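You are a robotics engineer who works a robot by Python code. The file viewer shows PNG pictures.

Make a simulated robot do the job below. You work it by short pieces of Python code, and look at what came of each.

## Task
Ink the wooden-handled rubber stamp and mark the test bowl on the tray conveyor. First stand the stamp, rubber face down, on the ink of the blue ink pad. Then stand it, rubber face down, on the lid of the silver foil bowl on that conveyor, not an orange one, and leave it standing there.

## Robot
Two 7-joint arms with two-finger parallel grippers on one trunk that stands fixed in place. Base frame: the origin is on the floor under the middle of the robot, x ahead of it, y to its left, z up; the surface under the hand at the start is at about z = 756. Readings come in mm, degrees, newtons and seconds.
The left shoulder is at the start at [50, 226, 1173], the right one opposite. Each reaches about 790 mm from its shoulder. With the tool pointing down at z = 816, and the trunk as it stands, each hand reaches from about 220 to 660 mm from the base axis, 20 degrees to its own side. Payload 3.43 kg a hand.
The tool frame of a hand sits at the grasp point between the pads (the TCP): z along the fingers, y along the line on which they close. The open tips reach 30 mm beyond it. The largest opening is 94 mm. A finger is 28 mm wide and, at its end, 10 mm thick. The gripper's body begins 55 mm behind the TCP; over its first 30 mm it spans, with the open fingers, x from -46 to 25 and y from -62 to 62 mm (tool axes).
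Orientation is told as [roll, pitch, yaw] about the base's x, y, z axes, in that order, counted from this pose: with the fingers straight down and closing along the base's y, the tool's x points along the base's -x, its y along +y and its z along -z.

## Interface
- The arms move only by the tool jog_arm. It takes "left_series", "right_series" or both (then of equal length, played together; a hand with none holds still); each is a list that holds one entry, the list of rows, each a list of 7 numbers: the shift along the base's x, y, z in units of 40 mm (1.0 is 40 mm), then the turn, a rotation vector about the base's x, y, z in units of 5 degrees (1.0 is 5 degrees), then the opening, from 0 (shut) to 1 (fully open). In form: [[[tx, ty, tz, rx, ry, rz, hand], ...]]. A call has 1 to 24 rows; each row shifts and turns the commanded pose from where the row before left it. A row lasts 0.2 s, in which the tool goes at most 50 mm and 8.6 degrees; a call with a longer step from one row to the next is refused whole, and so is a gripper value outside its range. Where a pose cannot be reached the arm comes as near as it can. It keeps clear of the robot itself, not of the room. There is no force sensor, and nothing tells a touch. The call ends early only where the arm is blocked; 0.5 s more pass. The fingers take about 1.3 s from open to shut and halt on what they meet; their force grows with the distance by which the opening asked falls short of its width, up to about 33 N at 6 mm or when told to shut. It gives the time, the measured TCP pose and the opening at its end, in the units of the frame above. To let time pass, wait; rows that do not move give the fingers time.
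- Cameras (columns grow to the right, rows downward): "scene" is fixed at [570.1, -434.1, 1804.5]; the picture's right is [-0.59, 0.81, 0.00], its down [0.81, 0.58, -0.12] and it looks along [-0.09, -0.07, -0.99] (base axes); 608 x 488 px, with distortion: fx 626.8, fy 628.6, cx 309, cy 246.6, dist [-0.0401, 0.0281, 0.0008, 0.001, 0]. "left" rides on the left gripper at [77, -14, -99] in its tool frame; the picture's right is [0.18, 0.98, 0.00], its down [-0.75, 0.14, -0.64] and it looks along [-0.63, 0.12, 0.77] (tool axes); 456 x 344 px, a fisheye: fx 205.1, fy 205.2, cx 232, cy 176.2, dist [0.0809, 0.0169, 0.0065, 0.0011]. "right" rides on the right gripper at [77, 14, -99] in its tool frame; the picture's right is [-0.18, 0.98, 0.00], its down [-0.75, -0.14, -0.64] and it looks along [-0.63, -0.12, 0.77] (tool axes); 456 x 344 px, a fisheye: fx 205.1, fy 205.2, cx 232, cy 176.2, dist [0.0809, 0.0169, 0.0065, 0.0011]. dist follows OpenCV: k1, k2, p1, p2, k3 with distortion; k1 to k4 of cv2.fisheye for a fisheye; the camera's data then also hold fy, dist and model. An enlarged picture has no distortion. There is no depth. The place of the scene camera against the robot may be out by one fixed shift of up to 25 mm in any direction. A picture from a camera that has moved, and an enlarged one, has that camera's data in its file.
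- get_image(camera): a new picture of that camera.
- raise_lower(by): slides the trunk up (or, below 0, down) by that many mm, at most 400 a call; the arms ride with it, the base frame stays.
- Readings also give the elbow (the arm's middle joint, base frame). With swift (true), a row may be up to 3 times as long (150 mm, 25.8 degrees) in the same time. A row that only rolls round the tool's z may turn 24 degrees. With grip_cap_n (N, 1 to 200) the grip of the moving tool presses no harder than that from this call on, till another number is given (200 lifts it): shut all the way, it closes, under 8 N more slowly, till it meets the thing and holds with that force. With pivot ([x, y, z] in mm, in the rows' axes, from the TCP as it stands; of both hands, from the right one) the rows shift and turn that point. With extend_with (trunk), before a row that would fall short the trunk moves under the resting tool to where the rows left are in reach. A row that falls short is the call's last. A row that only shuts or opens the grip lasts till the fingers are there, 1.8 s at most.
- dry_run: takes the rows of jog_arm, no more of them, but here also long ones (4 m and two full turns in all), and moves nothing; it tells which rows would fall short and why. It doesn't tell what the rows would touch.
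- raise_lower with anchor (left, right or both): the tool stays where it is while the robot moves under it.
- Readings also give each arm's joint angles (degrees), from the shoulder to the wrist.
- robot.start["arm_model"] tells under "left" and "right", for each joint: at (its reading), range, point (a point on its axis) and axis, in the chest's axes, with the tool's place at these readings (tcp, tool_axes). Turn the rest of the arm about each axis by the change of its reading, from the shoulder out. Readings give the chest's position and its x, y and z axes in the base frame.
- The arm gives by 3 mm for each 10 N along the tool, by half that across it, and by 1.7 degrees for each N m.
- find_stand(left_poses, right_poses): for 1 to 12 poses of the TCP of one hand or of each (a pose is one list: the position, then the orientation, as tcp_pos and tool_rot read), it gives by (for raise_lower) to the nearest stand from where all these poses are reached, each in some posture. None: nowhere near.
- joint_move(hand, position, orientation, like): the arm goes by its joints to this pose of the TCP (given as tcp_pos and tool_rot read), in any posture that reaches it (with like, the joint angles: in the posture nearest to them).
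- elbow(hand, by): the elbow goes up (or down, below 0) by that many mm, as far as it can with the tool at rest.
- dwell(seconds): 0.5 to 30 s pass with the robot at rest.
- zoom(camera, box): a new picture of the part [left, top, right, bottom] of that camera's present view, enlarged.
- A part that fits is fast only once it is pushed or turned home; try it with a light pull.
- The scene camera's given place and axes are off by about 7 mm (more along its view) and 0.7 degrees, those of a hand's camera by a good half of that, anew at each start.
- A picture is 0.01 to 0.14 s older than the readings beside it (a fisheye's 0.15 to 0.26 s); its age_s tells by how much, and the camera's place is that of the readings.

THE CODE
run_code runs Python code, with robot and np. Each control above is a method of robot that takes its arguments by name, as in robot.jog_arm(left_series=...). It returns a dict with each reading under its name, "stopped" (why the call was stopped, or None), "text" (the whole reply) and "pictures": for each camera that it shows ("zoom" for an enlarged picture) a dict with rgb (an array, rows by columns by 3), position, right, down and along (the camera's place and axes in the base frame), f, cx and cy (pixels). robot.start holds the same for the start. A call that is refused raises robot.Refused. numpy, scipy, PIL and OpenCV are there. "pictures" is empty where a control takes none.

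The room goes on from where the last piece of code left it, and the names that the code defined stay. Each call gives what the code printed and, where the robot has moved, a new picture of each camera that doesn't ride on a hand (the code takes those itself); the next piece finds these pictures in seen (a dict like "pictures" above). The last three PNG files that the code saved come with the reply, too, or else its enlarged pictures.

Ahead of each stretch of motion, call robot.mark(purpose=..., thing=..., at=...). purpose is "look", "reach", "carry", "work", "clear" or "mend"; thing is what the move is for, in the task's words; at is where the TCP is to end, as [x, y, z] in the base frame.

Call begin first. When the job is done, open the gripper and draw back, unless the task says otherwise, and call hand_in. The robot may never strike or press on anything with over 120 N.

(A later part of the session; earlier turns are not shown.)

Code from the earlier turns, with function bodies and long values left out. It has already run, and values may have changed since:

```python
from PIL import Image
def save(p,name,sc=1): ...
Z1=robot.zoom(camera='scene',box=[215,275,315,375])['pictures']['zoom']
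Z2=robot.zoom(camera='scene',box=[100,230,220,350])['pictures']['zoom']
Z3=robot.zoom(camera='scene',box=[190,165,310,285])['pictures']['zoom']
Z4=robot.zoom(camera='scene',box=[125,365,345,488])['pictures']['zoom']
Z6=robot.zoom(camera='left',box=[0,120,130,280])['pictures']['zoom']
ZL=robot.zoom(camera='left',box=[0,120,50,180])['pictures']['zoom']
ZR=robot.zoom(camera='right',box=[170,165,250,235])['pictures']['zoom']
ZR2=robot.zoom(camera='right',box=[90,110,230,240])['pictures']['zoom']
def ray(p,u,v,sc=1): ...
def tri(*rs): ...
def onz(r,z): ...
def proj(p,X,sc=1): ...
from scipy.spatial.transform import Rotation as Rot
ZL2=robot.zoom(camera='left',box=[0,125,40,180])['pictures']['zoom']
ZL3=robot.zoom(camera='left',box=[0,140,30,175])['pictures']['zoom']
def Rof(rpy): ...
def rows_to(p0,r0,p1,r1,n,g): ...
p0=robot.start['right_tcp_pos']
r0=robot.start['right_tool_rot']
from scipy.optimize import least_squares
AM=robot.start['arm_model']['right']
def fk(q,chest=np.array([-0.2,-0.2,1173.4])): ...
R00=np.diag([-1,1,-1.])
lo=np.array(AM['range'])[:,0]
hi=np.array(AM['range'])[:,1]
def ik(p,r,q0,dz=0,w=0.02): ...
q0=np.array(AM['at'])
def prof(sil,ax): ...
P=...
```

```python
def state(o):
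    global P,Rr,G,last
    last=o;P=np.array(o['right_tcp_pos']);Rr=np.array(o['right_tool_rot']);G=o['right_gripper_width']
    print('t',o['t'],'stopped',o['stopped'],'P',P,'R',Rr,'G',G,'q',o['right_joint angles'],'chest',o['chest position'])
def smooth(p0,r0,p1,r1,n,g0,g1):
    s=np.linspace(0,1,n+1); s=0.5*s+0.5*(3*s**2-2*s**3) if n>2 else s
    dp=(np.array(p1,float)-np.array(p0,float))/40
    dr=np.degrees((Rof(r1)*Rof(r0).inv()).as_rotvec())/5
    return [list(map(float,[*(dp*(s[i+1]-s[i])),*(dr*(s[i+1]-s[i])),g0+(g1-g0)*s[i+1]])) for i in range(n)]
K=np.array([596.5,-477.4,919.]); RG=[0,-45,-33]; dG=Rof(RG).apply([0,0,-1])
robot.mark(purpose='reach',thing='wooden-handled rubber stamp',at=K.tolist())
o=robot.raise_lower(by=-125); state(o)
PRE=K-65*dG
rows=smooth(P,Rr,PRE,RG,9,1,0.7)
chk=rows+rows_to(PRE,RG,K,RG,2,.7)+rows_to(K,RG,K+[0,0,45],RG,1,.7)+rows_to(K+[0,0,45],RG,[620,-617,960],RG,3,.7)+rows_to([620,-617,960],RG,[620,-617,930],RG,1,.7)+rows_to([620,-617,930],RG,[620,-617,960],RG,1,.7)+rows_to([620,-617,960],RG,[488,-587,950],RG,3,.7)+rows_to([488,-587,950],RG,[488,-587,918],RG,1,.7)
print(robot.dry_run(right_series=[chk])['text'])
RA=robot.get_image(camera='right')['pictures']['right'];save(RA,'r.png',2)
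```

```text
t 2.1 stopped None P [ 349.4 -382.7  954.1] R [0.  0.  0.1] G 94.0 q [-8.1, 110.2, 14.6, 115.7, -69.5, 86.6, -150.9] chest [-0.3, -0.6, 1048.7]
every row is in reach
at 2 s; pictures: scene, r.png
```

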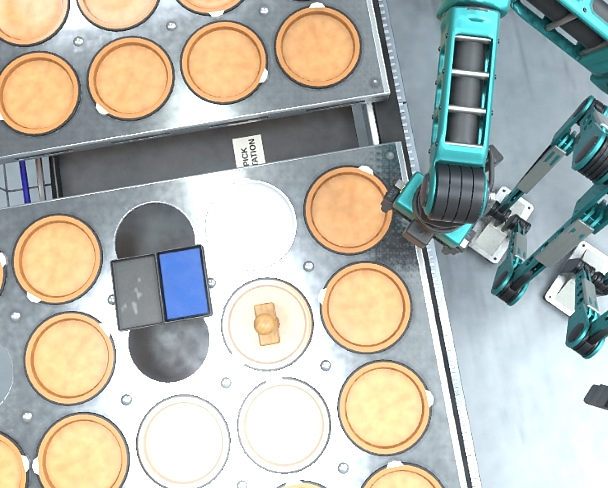

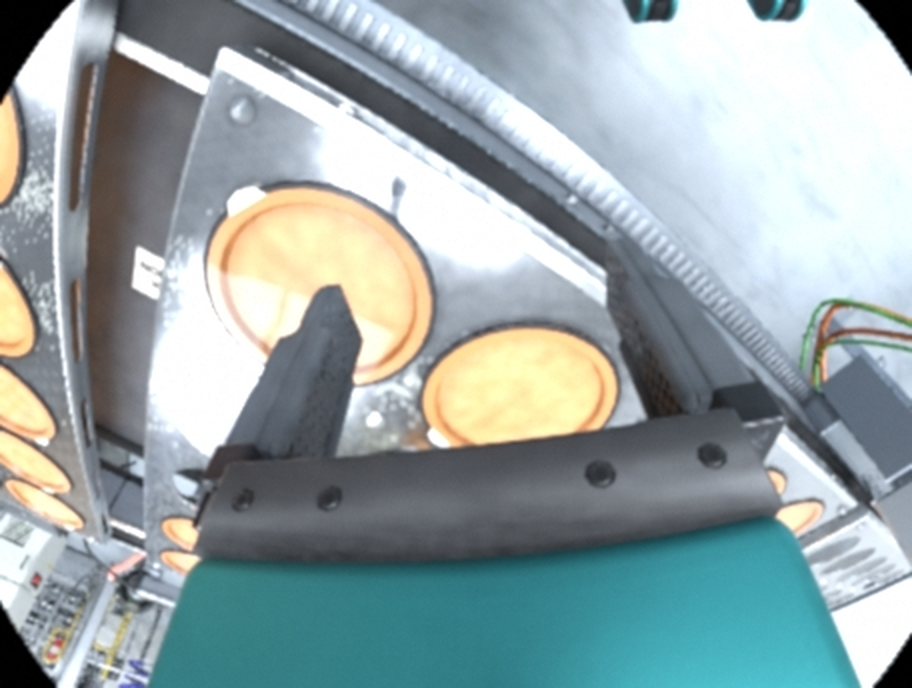

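```python
ZA=robot.zoom(camera='right',box=[70,150,260,250])['pictures']['zoom']
o=robot.jog_arm(right_series=[rows]); state(o)
RB=robot.get_image(camera='right')['pictures']['right'];save(RB,'r.png',2)
print({k:v for k,v in RB.items() if k!='rgb'})
u,v=proj(RB,[596.5,-477.4,895]);print(u,v)
ZB=robot.zoom(camera='right',box=[u-65,v-65,u+65,v+65])['pictures']['zoom'];save(ZB,'z1.png',2)
print(proj(ZB,K,2),proj(ZB,[596.5,-477.4,876],2))
```

```text
t 4.7 stopped None P [ 559.3 -451.5  963.9] R [  0.3 -44.9 -33.3] G 65.7 q [-35.3, 129.4, 20.8, 96.5, -107.3, 48.4, -100.2] chest [-0.3, -0.7, 1048.7]
{'position': array([ 462.4, -372.3,  981.5]), 'right': array([0.6468, 0.7506, 0.1355]), 'down': array([-0.0137, -0.1661,  0.986 ]), 'along': array([ 0.7626, -0.6395, -0.0971]), 'f': 205.1, 'cx': 232.0, 'cy': 176.2, 'fy': 205.2, 'dist': array([0.0809, 0.0169, 0.0065, 0.0011]), 'model': 'fisheye', 'age_s': 0.254}
227.69469391064092 98.71528626962923
(np.float64(482.8150861494894), np.float64(668.6282740605449)) (np.float64(443.64123220233085), np.float64(390.2210130015462))
at 5 s; pictures: scene, r.png, z1.png
```

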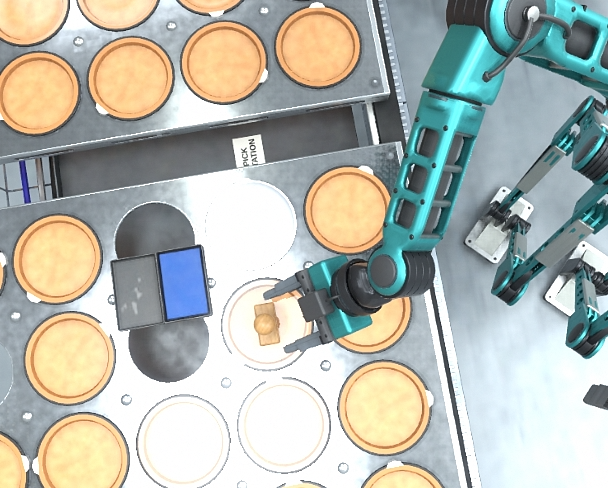

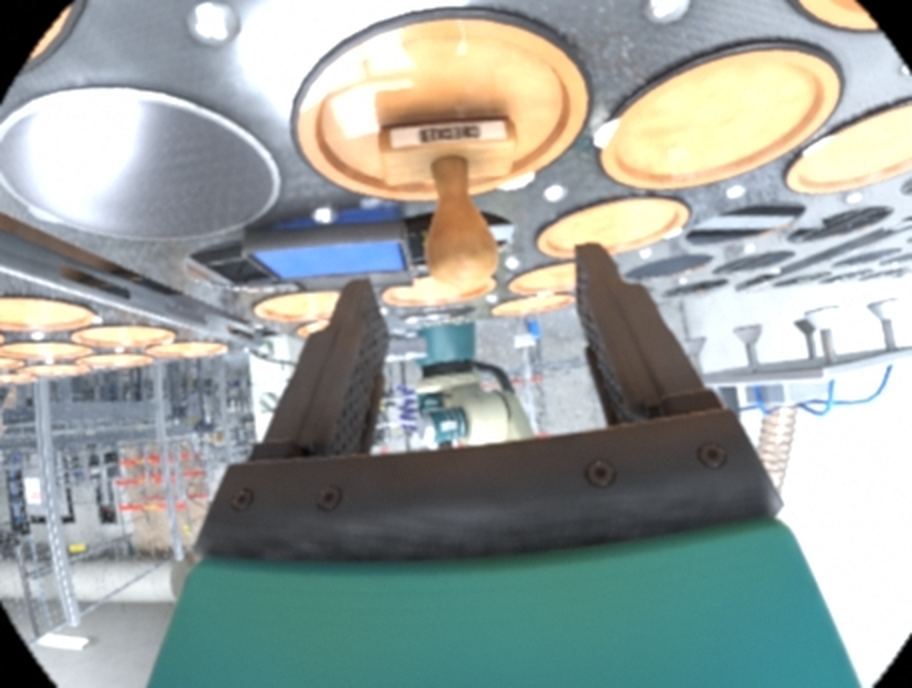

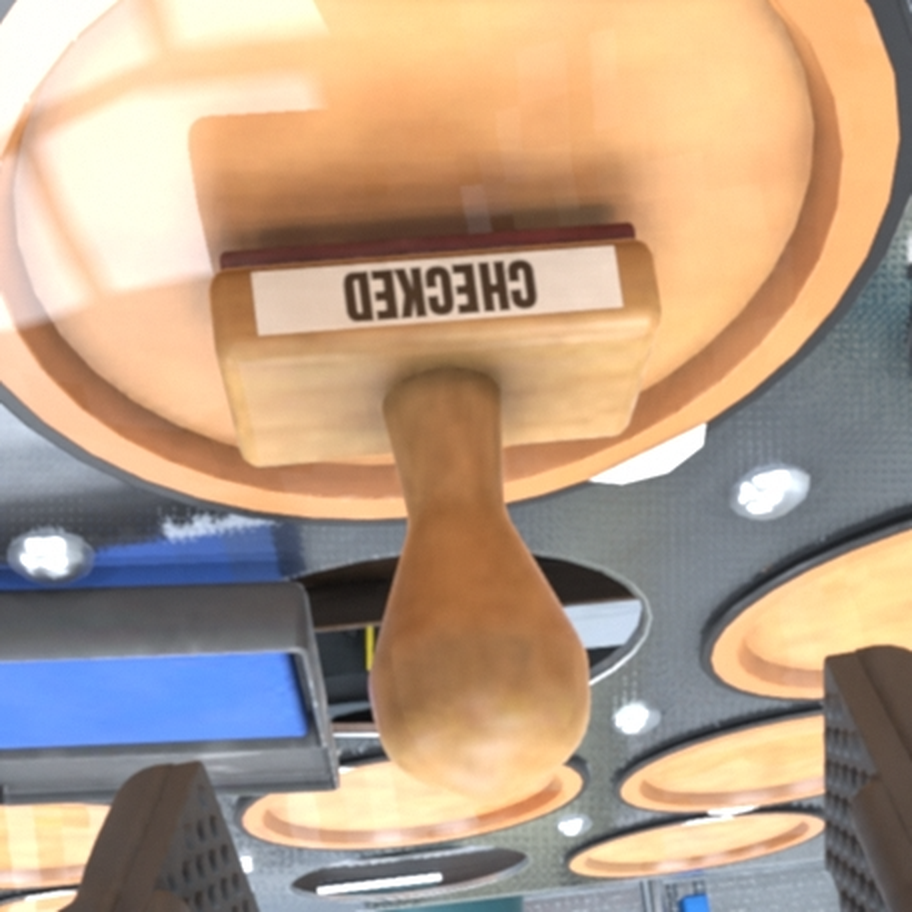

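```python
ZP=robot.zoom(camera='right',box=[110,80,220,170])['pictures']['zoom'];save(ZP,'z1.png',2)
ZS=robot.zoom(camera='right',box=[0,30,150,135])['pictures']['zoom'];save(ZS,'z2.png',2)
ZG=robot.zoom(camera='scene',box=[230,260,350,370])['pictures']['zoom'];save(ZG,'z3.png',2)
for z in (ZP,ZS,ZG): print({k:v for k,v in z.items() if k in('f','cx','cy')}, z['rgb'].shape)
```

```text
{'f': 719.7, 'cx': 498.1, 'cy': 435.1} (456, 456, 3)
{'f': 235.9, 'cx': 505.7, 'cy': 505.7} (456, 456, 3)
{'f': 2774.8, 'cx': 388.3, 'cy': -59.3} (486, 608, 3)
at 5 s; pictures: z1.png, z2.png, z3.png
```

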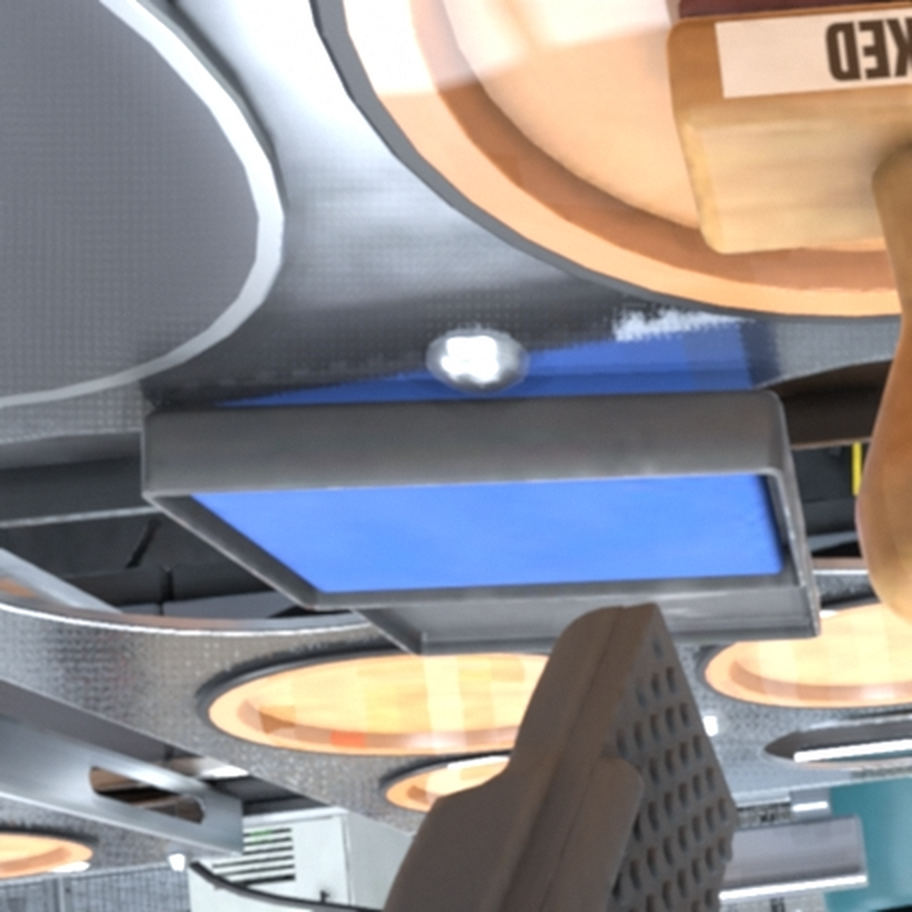

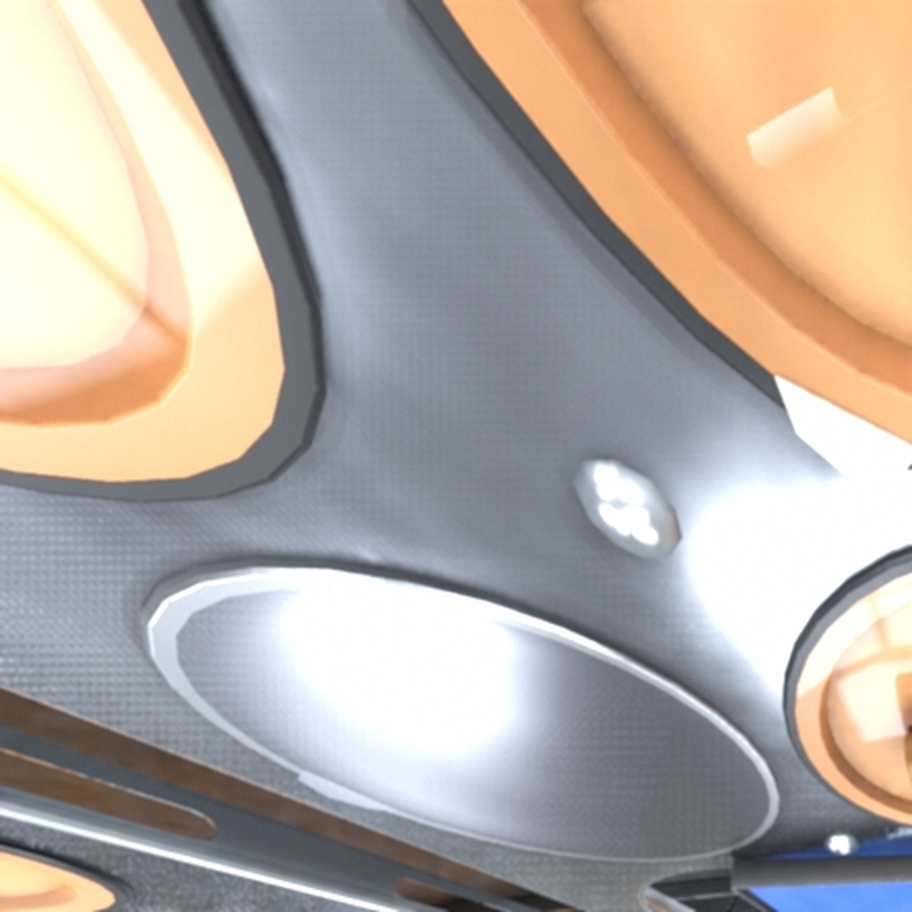

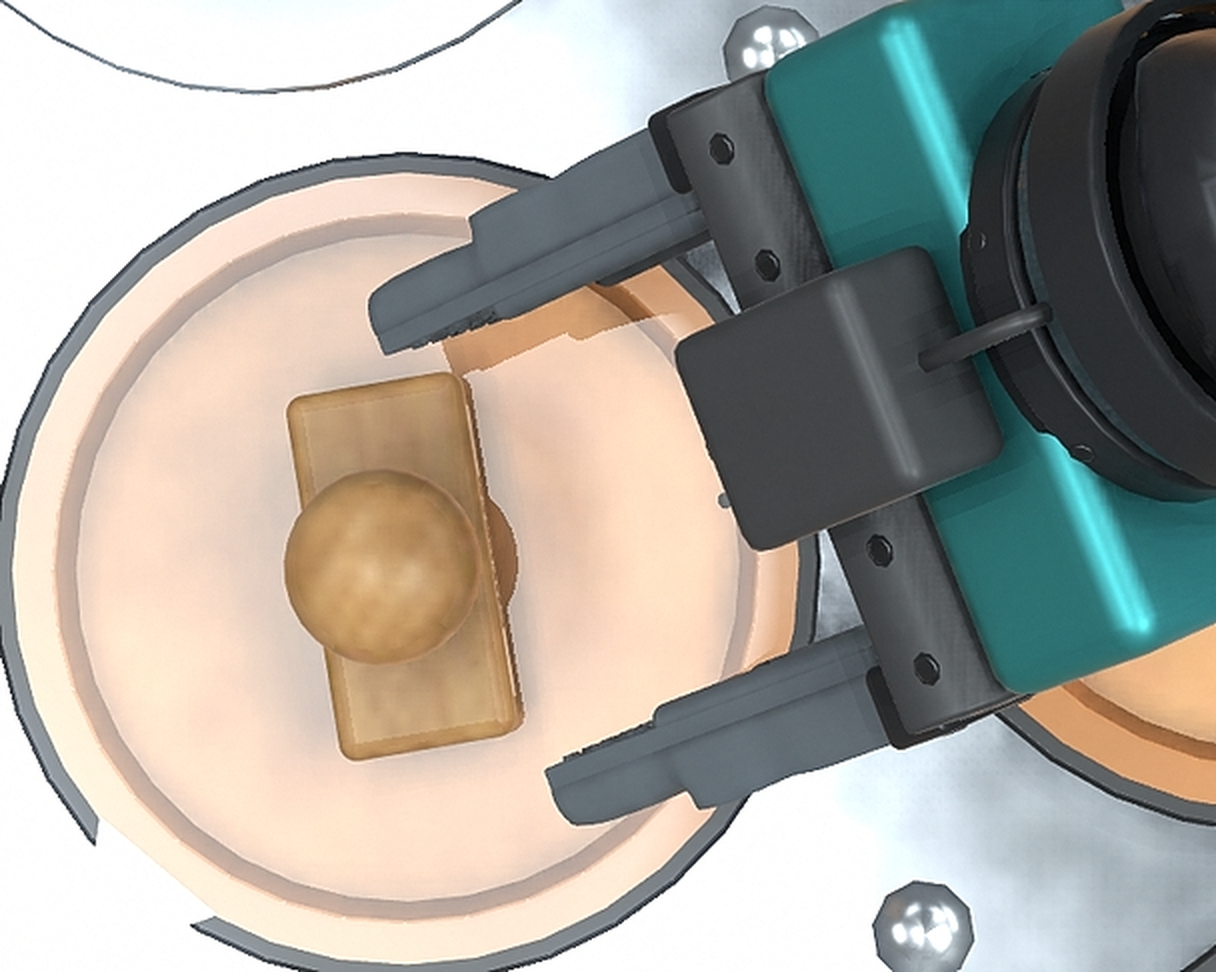

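```python
obs={
 'lab1':[('R',ZR,412,363,2),('L',ZL,266,309,2),('R',ZB,251,272,2)],
 'lab2':[('R',ZR,408,398,2),('L',ZL,219,327,2),('R',ZB,258,336,2)],
 'lab3':[('R',ZR,626,495,2),('L',ZL,525,499,2),('R',ZB,623,307,2)],
 'lab4':[('R',ZR,628,461,2),('L',ZL,564,479,2),('R',ZB,614,245,2)],
 'tab1':[('R',ZR,580,36,2),('L',ZL,322,8,2),('S',Z1,589,66,1),('R',ZS,775,375,2)],
 'tab2':[('R',ZR,565,68,2),('L',ZL,318,35,2),('R',ZS,797,434,2)],
 'tab4':[('R',ZR,660,134,2),('L',ZL,465,138,2),('S',Z1,585,143,1)],
 'owntab':[('R',ZR,594,636,2),('L',ZL,650,662,2),('R',ZB,706,423,2),('S',ZG,191,926,2)],
 'owntab2':[('R',ZR,583,656,2),('L',ZL,646,678,2),('R',ZB,703,447,2)],
 'rubD':[('L',ZL3,362,48,2),('R',ZB,222,253,2)],
 'knob':[('R',ZB,480,682,2),('S',ZG,382,566,2),('R',ZR,458,682,2)],
 'inkFm':[('R',ZP,323,593,2),('S',Z2,302,99,1)],
 'inkFp':[('R',ZP,781,572,2),('S',Z2,336,361,1),('L',Z6,68,274,2)],
 'inkNp':[('R',ZR,152,663,2),('S',Z2,502,335,1)],
 'rimNm':[('R',ZP,146,494,2),('S',Z2,473,59,1)],
 'rimNp':[('R',ZP,778,470,2),('S',Z2,514,344,1),('R',ZR,176,669,2)],
 'rimFm':[('R',ZP,312,608,2),('S',Z2,290,91,1)],
 'rivA':[('S',Z3,542,410,1),('R',ZR2,733,372,2),('R',ZS,628,508,2)],
 'rivB':[('S',Z2,513,213,1),('R',ZP,478,358,2)],
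 'rivC':[('S',Z4,281,171,1),('R',ZB,770,491,2),('L',ZL,720,772,2)],
 'rivD':[('S',ZG,923,930,2),('L',Z6,517,185,2)],
 'stab':[('S',Z3,312,69,1),('R',ZS,297,773,2)],
}
def corr(p,c):
    B=np.array([p['right'],p['down'],p['along']]).T
    U,_,Vt=np.linalg.svd(B);B=U@Vt
    B2=B@Rot.from_rotvec(np.radians(c[3:])).as_matrix()
    q=dict(p);q['position']=np.array(p['position'])+B@c[:3];q['right'],q['down'],q['along']=B2.T
    return q
def bundle(obs,known=[]):
    names=list(obs)
    X0=np.array([tri(*[ray(p,u,v,s) for c,p,u,v,s in obs[n]])[0] for n in names])
    def f(x):
        C={'R':x[:6],'L':x[6:12],'S':x[12:18]};X=x[18:].reshape(-1,3);r=[]
        for i,n in enumerate(names):
            for c,p,u,v,s in obs[n]:
                o,d=ray(corr(p,C[c]),u,v,s);r+=list(np.cross(X[i]-o,d)/(0.6))
        for Xk,c,p,u,v,s,sg in known:
            o,d=ray(corr(p,C[c]),u,v,s);r+=list(np.cross(Xk-o,d)/sg)
        r+=list(x[:3]/2.5)+list(x[3:6]/.3)+list(x[6:9]/2.5)+list(x[9:12]/.3)+list(x[12:15]/15)+list(x[15:18]/.5)
        return np.array(r)
    s=least_squares(f,np.r_[np.zeros(18),X0.ravel()],loss='soft_l1')
    C={'R':s.x[:6],'L':s.x[6:12],'S':s.x[12:18]};X=s.x[18:].reshape(-1,3)
    for k in C: print(k,C[k].round(2))
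    for i,n in enumerate(names):
        print(n,X[i].round(1),[round(float(np.linalg.norm(np.cross(X[i]-ray(corr(p,C[c]),u,v,sc)[0],ray(corr(p,C[c]),u,v,sc)[1]))),1) for c,p,u,v,sc in obs[n]])
    return C,dict(zip(names,X))
def toolpt(v,P_=None,R_=None):
    P_=P if P_ is None else P_;R_=Rr if R_ is None else R_
    return P_+Rof(R_).as_matrix()@R00@np.array(v,float)
C,X=bundle(obs)
print('tip mid predicted',toolpt([-5,0,30]),'seen',onz(ray(corr(ZG,C['S']),465.5,561,2),toolpt([-5,0,30])[2]))
print('silver centre',onz(ray(corr(Z3,C['S']),308,243),861),onz(ray(corr(Z3,C['S']),307,243),866))
print('ink centre',onz(ray(corr(Z2,C['S']),401.5,217),X['inkFp'][2]))
```

```text
R [-0.83 -0.12  0.04 -0.23 -0.13 -0.34]
L [-0.06  0.62 -1.84  0.02 -0.18  0.19]
S [ 7.27 -8.7  -5.86  0.36  0.49  0.12]
lab1 [ 565.2 -484.8  868.4] [0.2, 0.1, 0.1]
lab2 [ 565.3 -484.7  877.3] [0.1, 0.3, 0.2]
lab3 [ 599.4 -449.4  877.7] [0.1, 0.1, 0.3]
lab4 [ 599.1 -449.2  869. ] [0.3, 0.2, 0.2]
tab1 [ 499.  -438.1  861.2] [0.9, 0.6, 1.3, 0.7]
tab2 [ 503.8 -440.9  863.3] [0.2, 0.2, 0.3]
tab4 [ 520.4 -426.6  864. ] [0.7, 0.6, 0.6]
owntab [ 661.3 -470.8  861.8] [0.9, 1.3, 0.3, 0.8]
owntab2 [ 664.2 -473.1  864.1] [0.1, 0.3, 0.3]
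rubD [ 564.1 -488.6  864. ] [0.0, 0.0]
knob [ 592.7 -477.4  923. ] [0.6, 0.3, 1.0]
inkFm [ 603.2 -669.2  875.3] [0.3, 0.3]
inkFp [ 671.9 -599.6  881.5] [0.5, 0.2, 0.7]
inkNp [ 628.8 -556.8  881.9] [0.5, 0.6]
rimNm [ 554.3 -626.4  877.3] [0.2, 0.2]
rimNp [ 628.7 -551.   884.2] [0.1, 0.7, 0.5]
rimFm [ 603.2 -674.2  877.1] [0.1, 0.1]
rivA [ 485.3 -477.5  860. ] [0.3, 0.2, 0.5]
rivB [ 592.  -582.7  860.8] [0.3, 0.3]
rivC [ 697.9 -476.1  861.5] [0.2, 0.2, 0.2]
rivD [ 590.6 -370.6  860.2] [0.2, 0.2]
stab [ 430.4 -624.1  864.5] [0.4, 0.3]
tip mid predicted [ 580.04535519 -464.93921455  946.17945401] seen [ 583.4 -466.3  946.2]
silver centre [ 485.3 -586.3  861. ] [ 485.9 -585.8  866. ]
ink centre [ 616.  -611.8  881.5]
at 5 s; pictures: none, as the robot has not moved
```

```python
K=np.array([593.0,-478.0,921.5])
robot.mark(purpose='reach',thing='wooden-handled rubber stamp',at=K.tolist())
rows=smooth(P,Rr,K,Rr,4,0.7,0.55)+[[0,0,0,0,0,0,0.55],[0,0,0,0,0,0,0.0]]
o=robot.jog_arm(right_series=[rows],grip_cap_n=22); state(o)
RC=robot.get_image(camera='right')['pictures']['right'];save(RC,'r.png',2)
BOX=[165,60,305,200]
ZC=robot.zoom(camera='right',box=BOX)['pictures']['zoom'];save(ZC,'z1.png',2)
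ZG2=robot.zoom(camera='scene',box=[220,265,340,375])['pictures']['zoom'];save(ZG2,'z3.png',2)
PC,RrC=P.copy(),Rr.copy()
for n in ('lab1','lab2','lab3','lab4','knob'): print(n,np.round(proj(corr(ZC,C['R']),X[n],2)))
```

```text
t 7.1 stopped None P [ 593.3 -478.   921.8] R [  0.1 -45.3 -33.3] G 30.4 q [-47.0, 131.4, 23.0, 85.8, -108.3, 41.4, -100.9] chest [-0.2, 0.7, 1046.8]
lab1 [140. 184.]
lab2 [150. 273.]
lab3 [656. 230.]
lab4 [644. 145.]
knob [453. 736.]
at 7 s; pictures: scene, r.png, z1.png, z3.png
```

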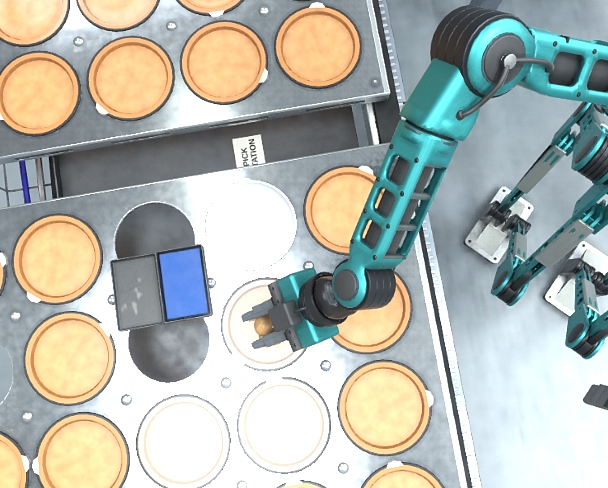

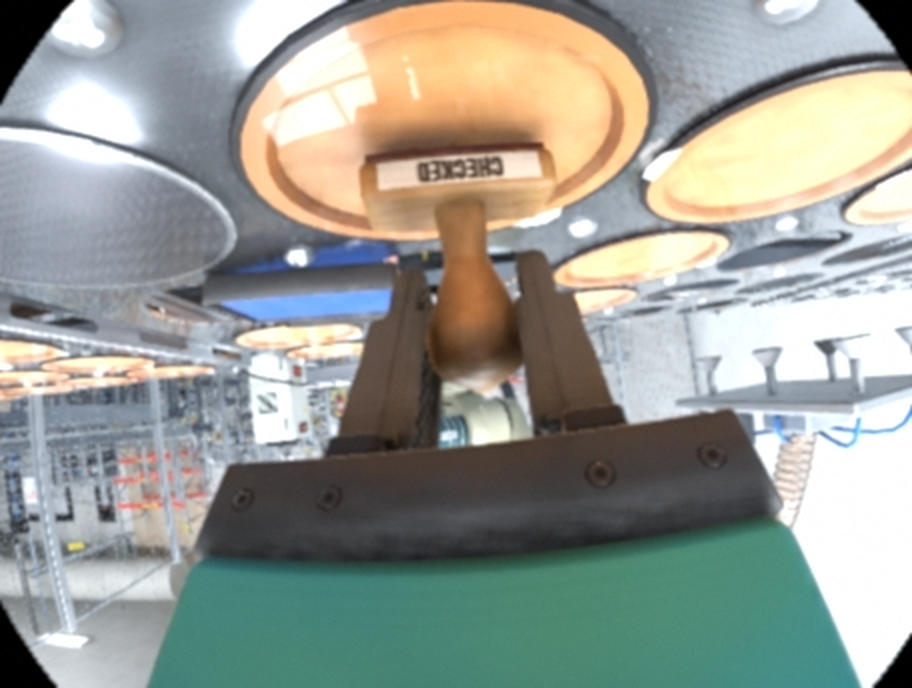

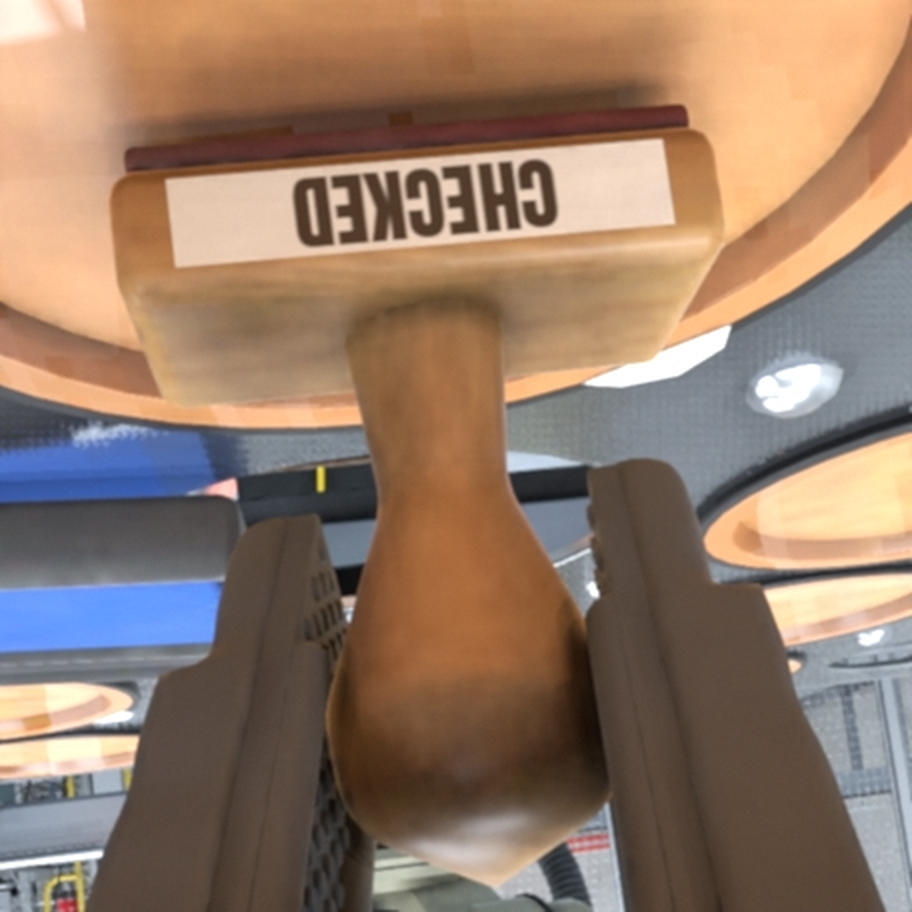

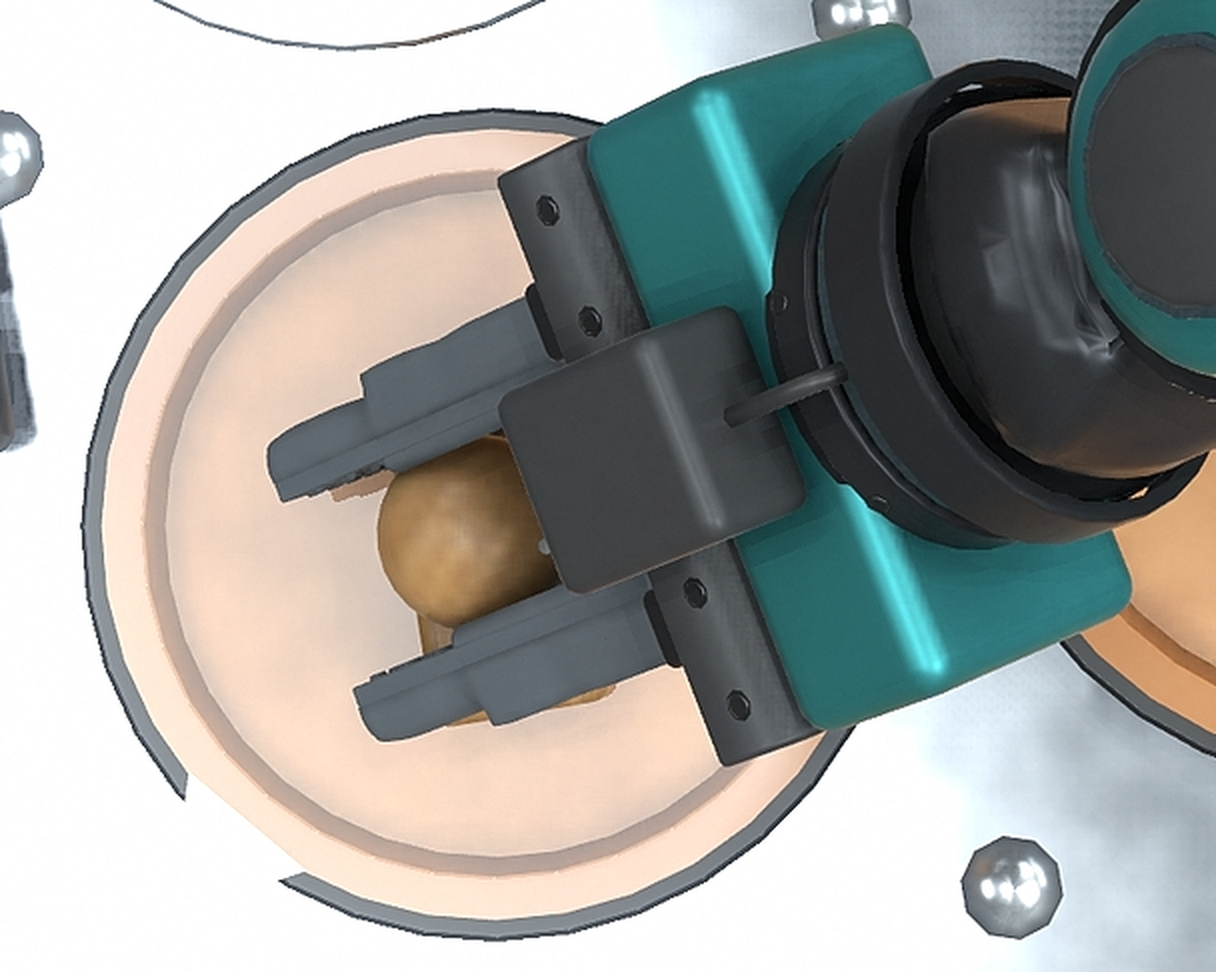

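```python
from scipy.interpolate import PchipInterpolator
def path(wps,r0,r1,n,g0,g1,rs=(0,1)):
    wps=np.array(wps,float)
    L=np.r_[0,np.cumsum(np.linalg.norm(np.diff(wps,axis=0),axis=1))];L/=L[-1]
    f=PchipInterpolator(L,wps)
    s=np.linspace(0,1,n+1); s=0.4*s+0.6*(3*s**2-2*s**3)
    pts=f(s); a=np.clip((s-rs[0])/(rs[1]-rs[0]),0,1)
    dr=np.degrees((Rof(r1)*Rof(r0).inv()).as_rotvec())/5
    return [list(map(float,[*((pts[i+1]-pts[i])/40),*(dr*(a[i+1]-a[i])),g0+(g1-g0)*s[i+1]])) for i in range(n)]
offC=np.array([594.2,-476.0,862.3])-PC     # stamp's face centre from the TCP, as gripped
tilt=Rot.from_rotvec(np.radians(3.6)*np.array([0.712,-0.702,0]))
RPAD=(tilt*Rof(RrC)).as_euler('xyz',degrees=True)
face=np.array([611.8,-617.3,878.0])
TP=face-tilt.apply(offC); print(TP,RPAD)
rows=path([P,P+[0,-2,26],[599,-535,968],[607,-603,965],TP+[0,0,14]],Rr,RPAD,10,0,0,rs=(0.15,0.9))
print(robot.dry_run(right_series=[rows+[[0,0,-0.45,0,0,0,0]]])['text'])
robot.mark(purpose='carry',thing='stamp onto the ink of the blue ink pad',at=TP.tolist())
o=robot.jog_arm(right_series=[rows]); state(o)
RD=robot.get_image(camera='right')['pictures']['right'];save(RD,'r.png',2)
ZD=robot.zoom(camera='right',box=BOX)['pictures']['zoom'];
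ZD2=robot.zoom(camera='right',box=[130,20,330,170])['pictures']['zoom'];save(ZD2,'z1.png',2)
ZG3=robot.zoom(camera='scene',box=[110,230,230,340])['pictures']['zoom'];save(ZG3,'z3.png',2)
PD,RrD=P.copy(),Rr.copy()
```

```text
[ 608.28015012 -621.95716967  937.25353515] [  5.17493049 -45.89342794 -36.92690488]
every row is in reach
t 9.5 stopped None P [ 605.7 -624.6  950.3] R [  4.8 -45.6 -36.5] G 30.4 q [-57.1, 124.6, 32.5, 54.0, -77.1, 35.6, -148.1] chest [-0.2, 0.7, 1046.8]
at 10 s; pictures: scene, r.png, z1.png, z3.png
```

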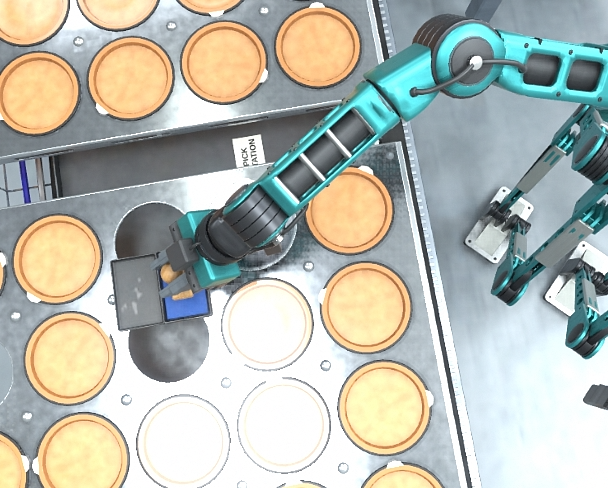

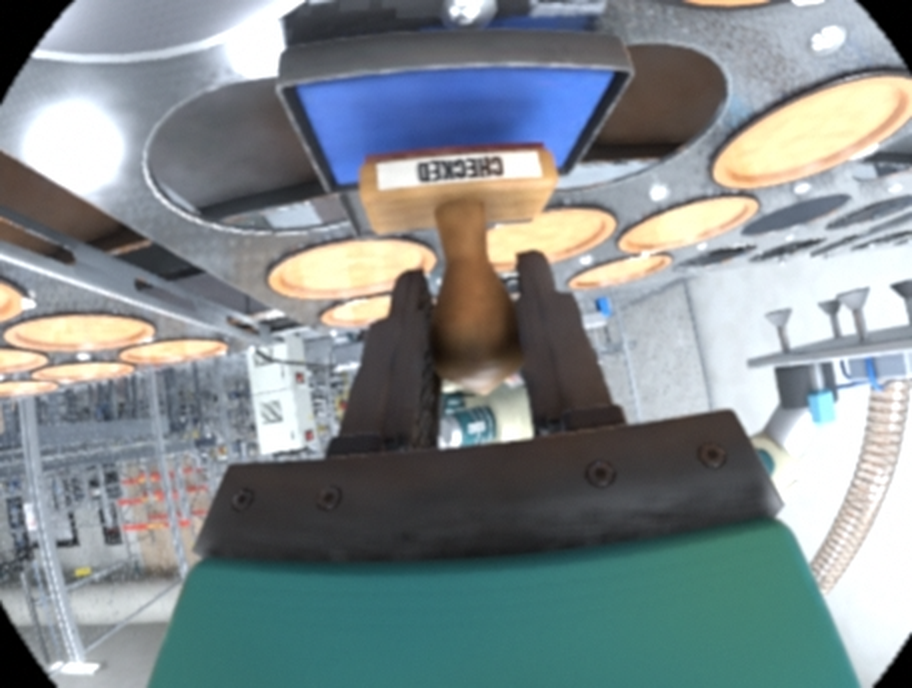

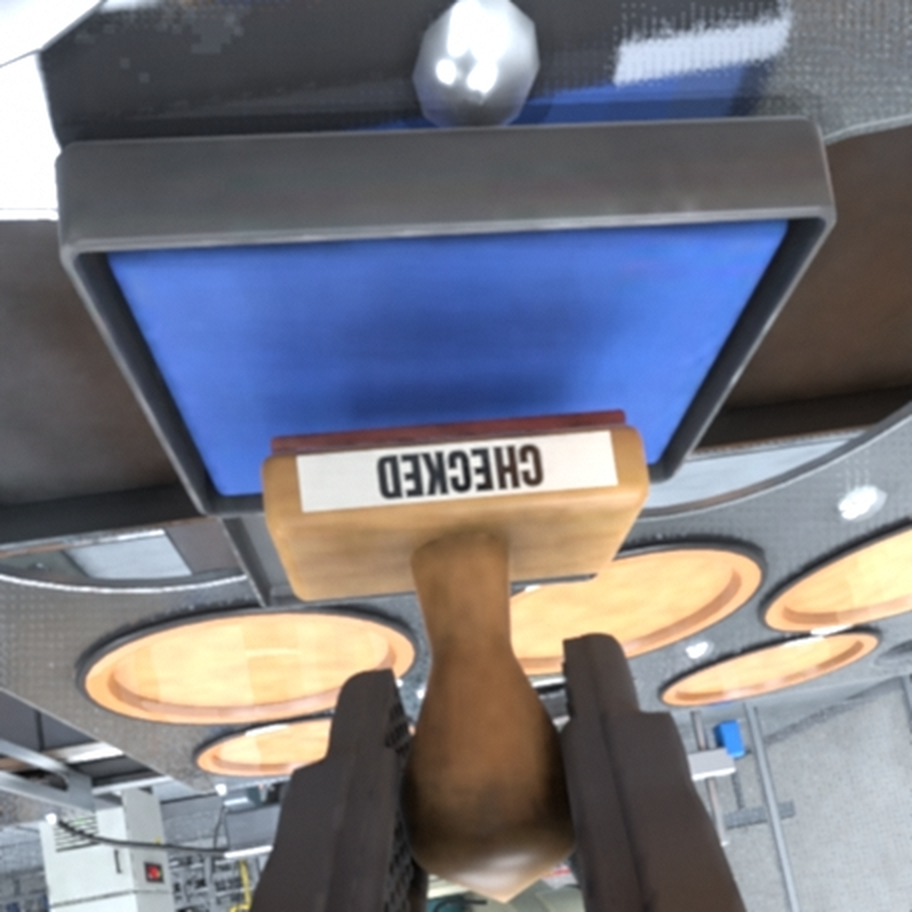

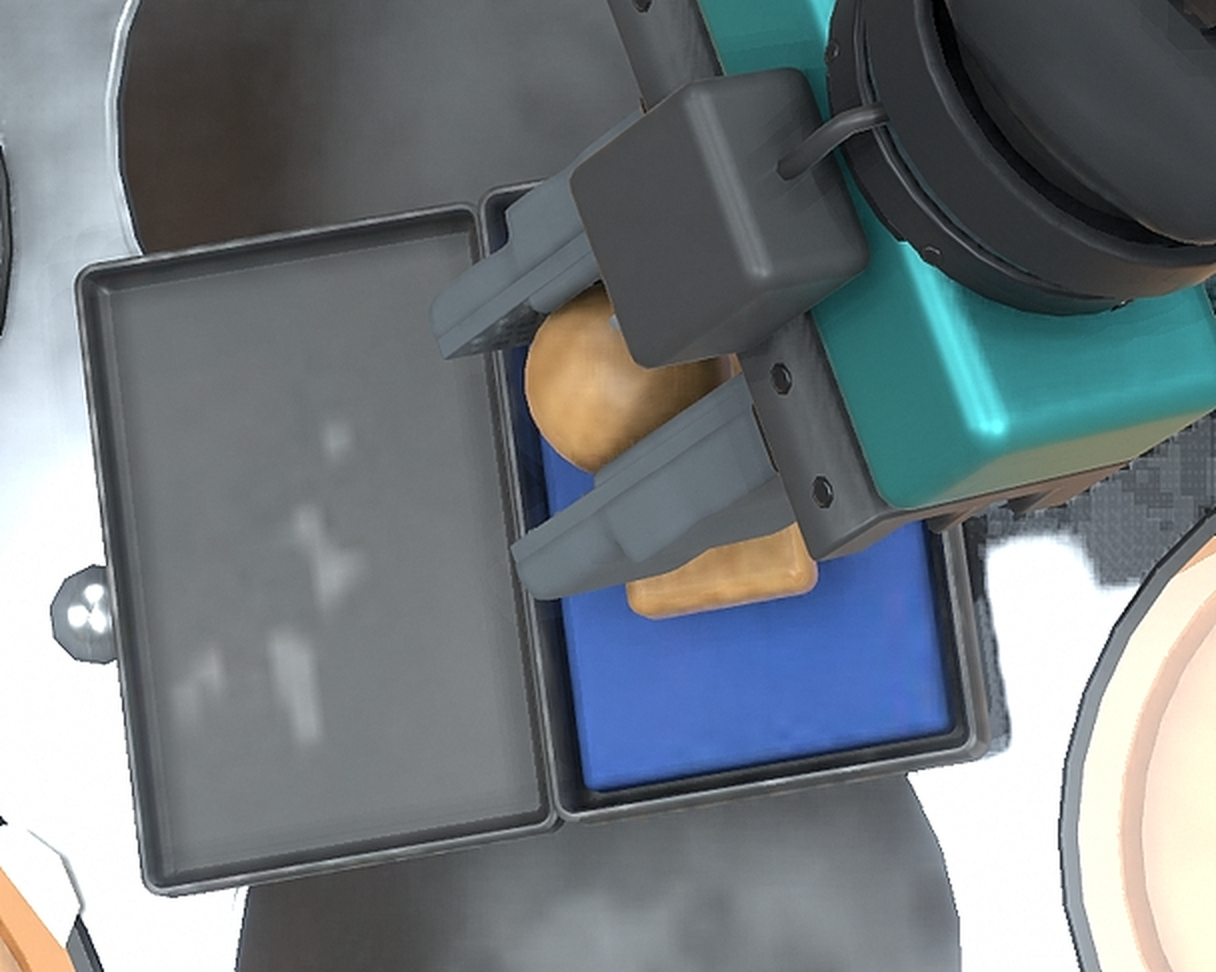

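```python
def fit(pts,uvs,cam,sr=0.5,st=5):
    pts=np.array(pts,float);c=pts.mean(0);rays=[ray(cam,u,v,2) for u,v in uvs]
    def f(x):
        Y=Rot.from_rotvec(np.radians(x[3:])).apply(pts-c)+c+x[:3]
        return np.r_[np.concatenate([np.cross(y-o,d) for y,(o,d) in zip(Y,rays)])/0.3,x[3:]/sr,x[:3]/st]
    s=least_squares(f,np.zeros(6));x=s.x
    print(' fit',x.round(2),'res',np.round(np.linalg.norm(s.fun[:-6].reshape(-1,3),axis=1)*.3,2))
    return lambda Y: Rot.from_rotvec(np.radians(x[3:])).apply(np.array(Y,float)-c)+c+x[:3]
camD=corr(ZD2,C['R'])
Tpad=fit([X['rimNm'],X['rimNp'],X['rimFm'],X['inkFm']],[(72,252),(828,217),(208,514),(221,494)],camD,sr=0.7)
inkc=(X['inkFm']+X['inkNp'])/2
print('ink centre now',Tpad(inkc).round(1))
labs=np.array([X[k] for k in('lab1','lab2','lab3','lab4')])
face0=np.array([592.9,-477.3,862.3])
TC=fit(list(labs)+[X['knob']],[(165,178),(176,268),(676,224),(663,139),(470,737)],corr(ZC,C['R']),sr=0.7)
print('face at grasp',TC(face0).round(1))
dR=Rof(RrD)*Rof(RrC).inv()
mv=lambda Y: dR.apply(TC(Y)-PC)+PD
TD=fit([mv(l) for l in labs],[(297,456),(304,512),(618,485),(610,430)],camD,sr=0.7)
fD=TD(mv(face0));print('face now',fD.round(1))
ul=Tpad(X['inkFp'])-Tpad(X['inkFm']);ul/=np.linalg.norm(ul)
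vs=Tpad(X['inkFp'])-Tpad(X['inkNp']);vs-=ul*(vs@ul);vs/=np.linalg.norm(vs);nn=np.cross(vs,ul)
print('face in pad frame',np.round([(fD-Tpad(inkc))@a for a in (ul,vs,nn)],1),'normal',nn.round(3),'stamp axis',(TD(mv(face0+[0,0,1]))-fD).round(3))
both=np.concatenate([ZC['rgb'],ZD['rgb']],1);Image.fromarray(both).resize((1824,912),Image.LANCZOS).save('z1.png')
```

```text
fit [ 2.21 -6.37 -5.21  0.07  0.3  -0.49] res [0.14 0.02 0.3  0.25]
ink centre now [ 618.4 -619.5  873.3]
 fit [ 1.33  1.64 -0.16 -0.08 -0.33  0.04] res [0.35 0.34 0.28 0.34 0.54]
face at grasp [ 594.4 -475.7  862.2]
 fit [ 3.42  0.86 -0.68 -0.05  0.17  0.08] res [0.08 0.1  0.14 0.18]
face now [ 612.4 -618.8  890.2]
face in pad frame [-2.7 -4.9 17.1] normal [-0.036 -0.051  0.998] stamp axis [-0.04  -0.042  0.998]
at 10 s; pictures: z1.png
```

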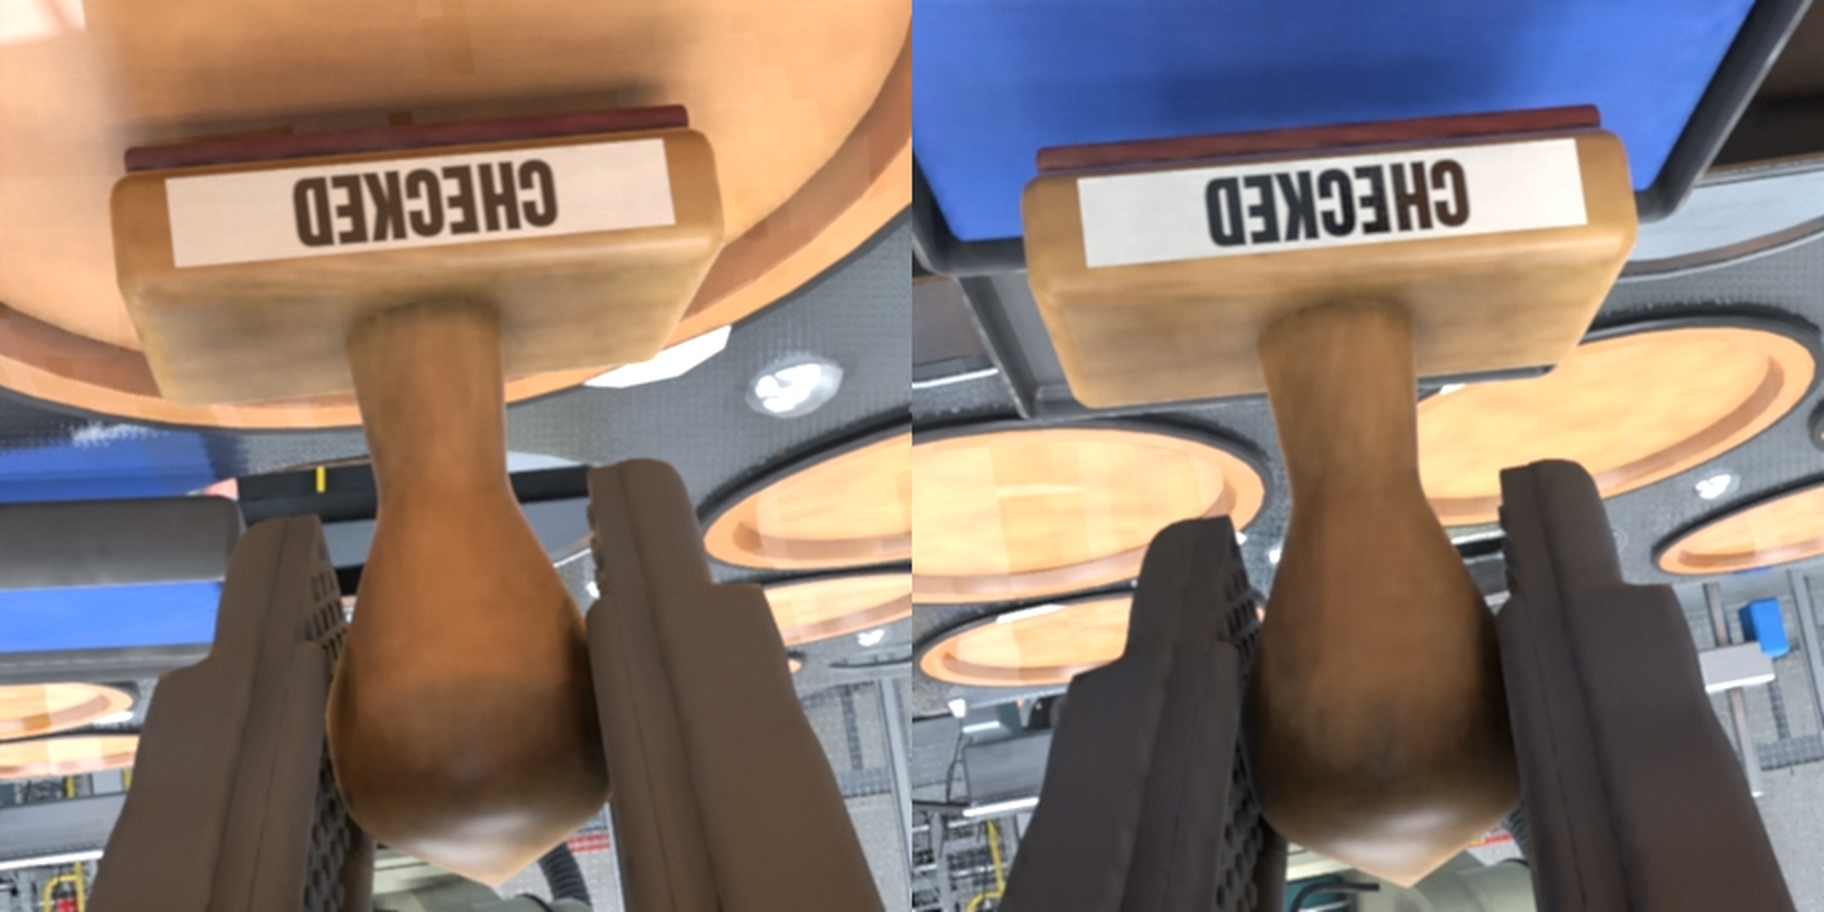

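```python
dv=np.array([1.5,-0.5,-14.5])
robot.mark(purpose='carry',thing='stamp onto the ink of the blue ink pad',at=(P+dv).tolist())
o=robot.jog_arm(right_series=[smooth(P,Rr,P+dv,Rr,4,0,0)]); state(o)
ZE=robot.zoom(camera='right',box=BOX)['pictures']['zoom'];save(ZE,'z2.png',2)
ZE2=robot.zoom(camera='right',box=[130,20,330,170])['pictures']['zoom'];save(ZE2,'z1.png',2)
```

```text
t 10.6 stopped None P [ 610.3 -623.7  935.9] R [  4.9 -45.4 -36.6] G 30.4 q [-59.0, 124.9, 32.3, 53.7, -76.9, 33.8, -147.3] chest [-0.1, 0.6, 1046.8]
at 11 s; pictures: scene, z2.png, z1.png
```

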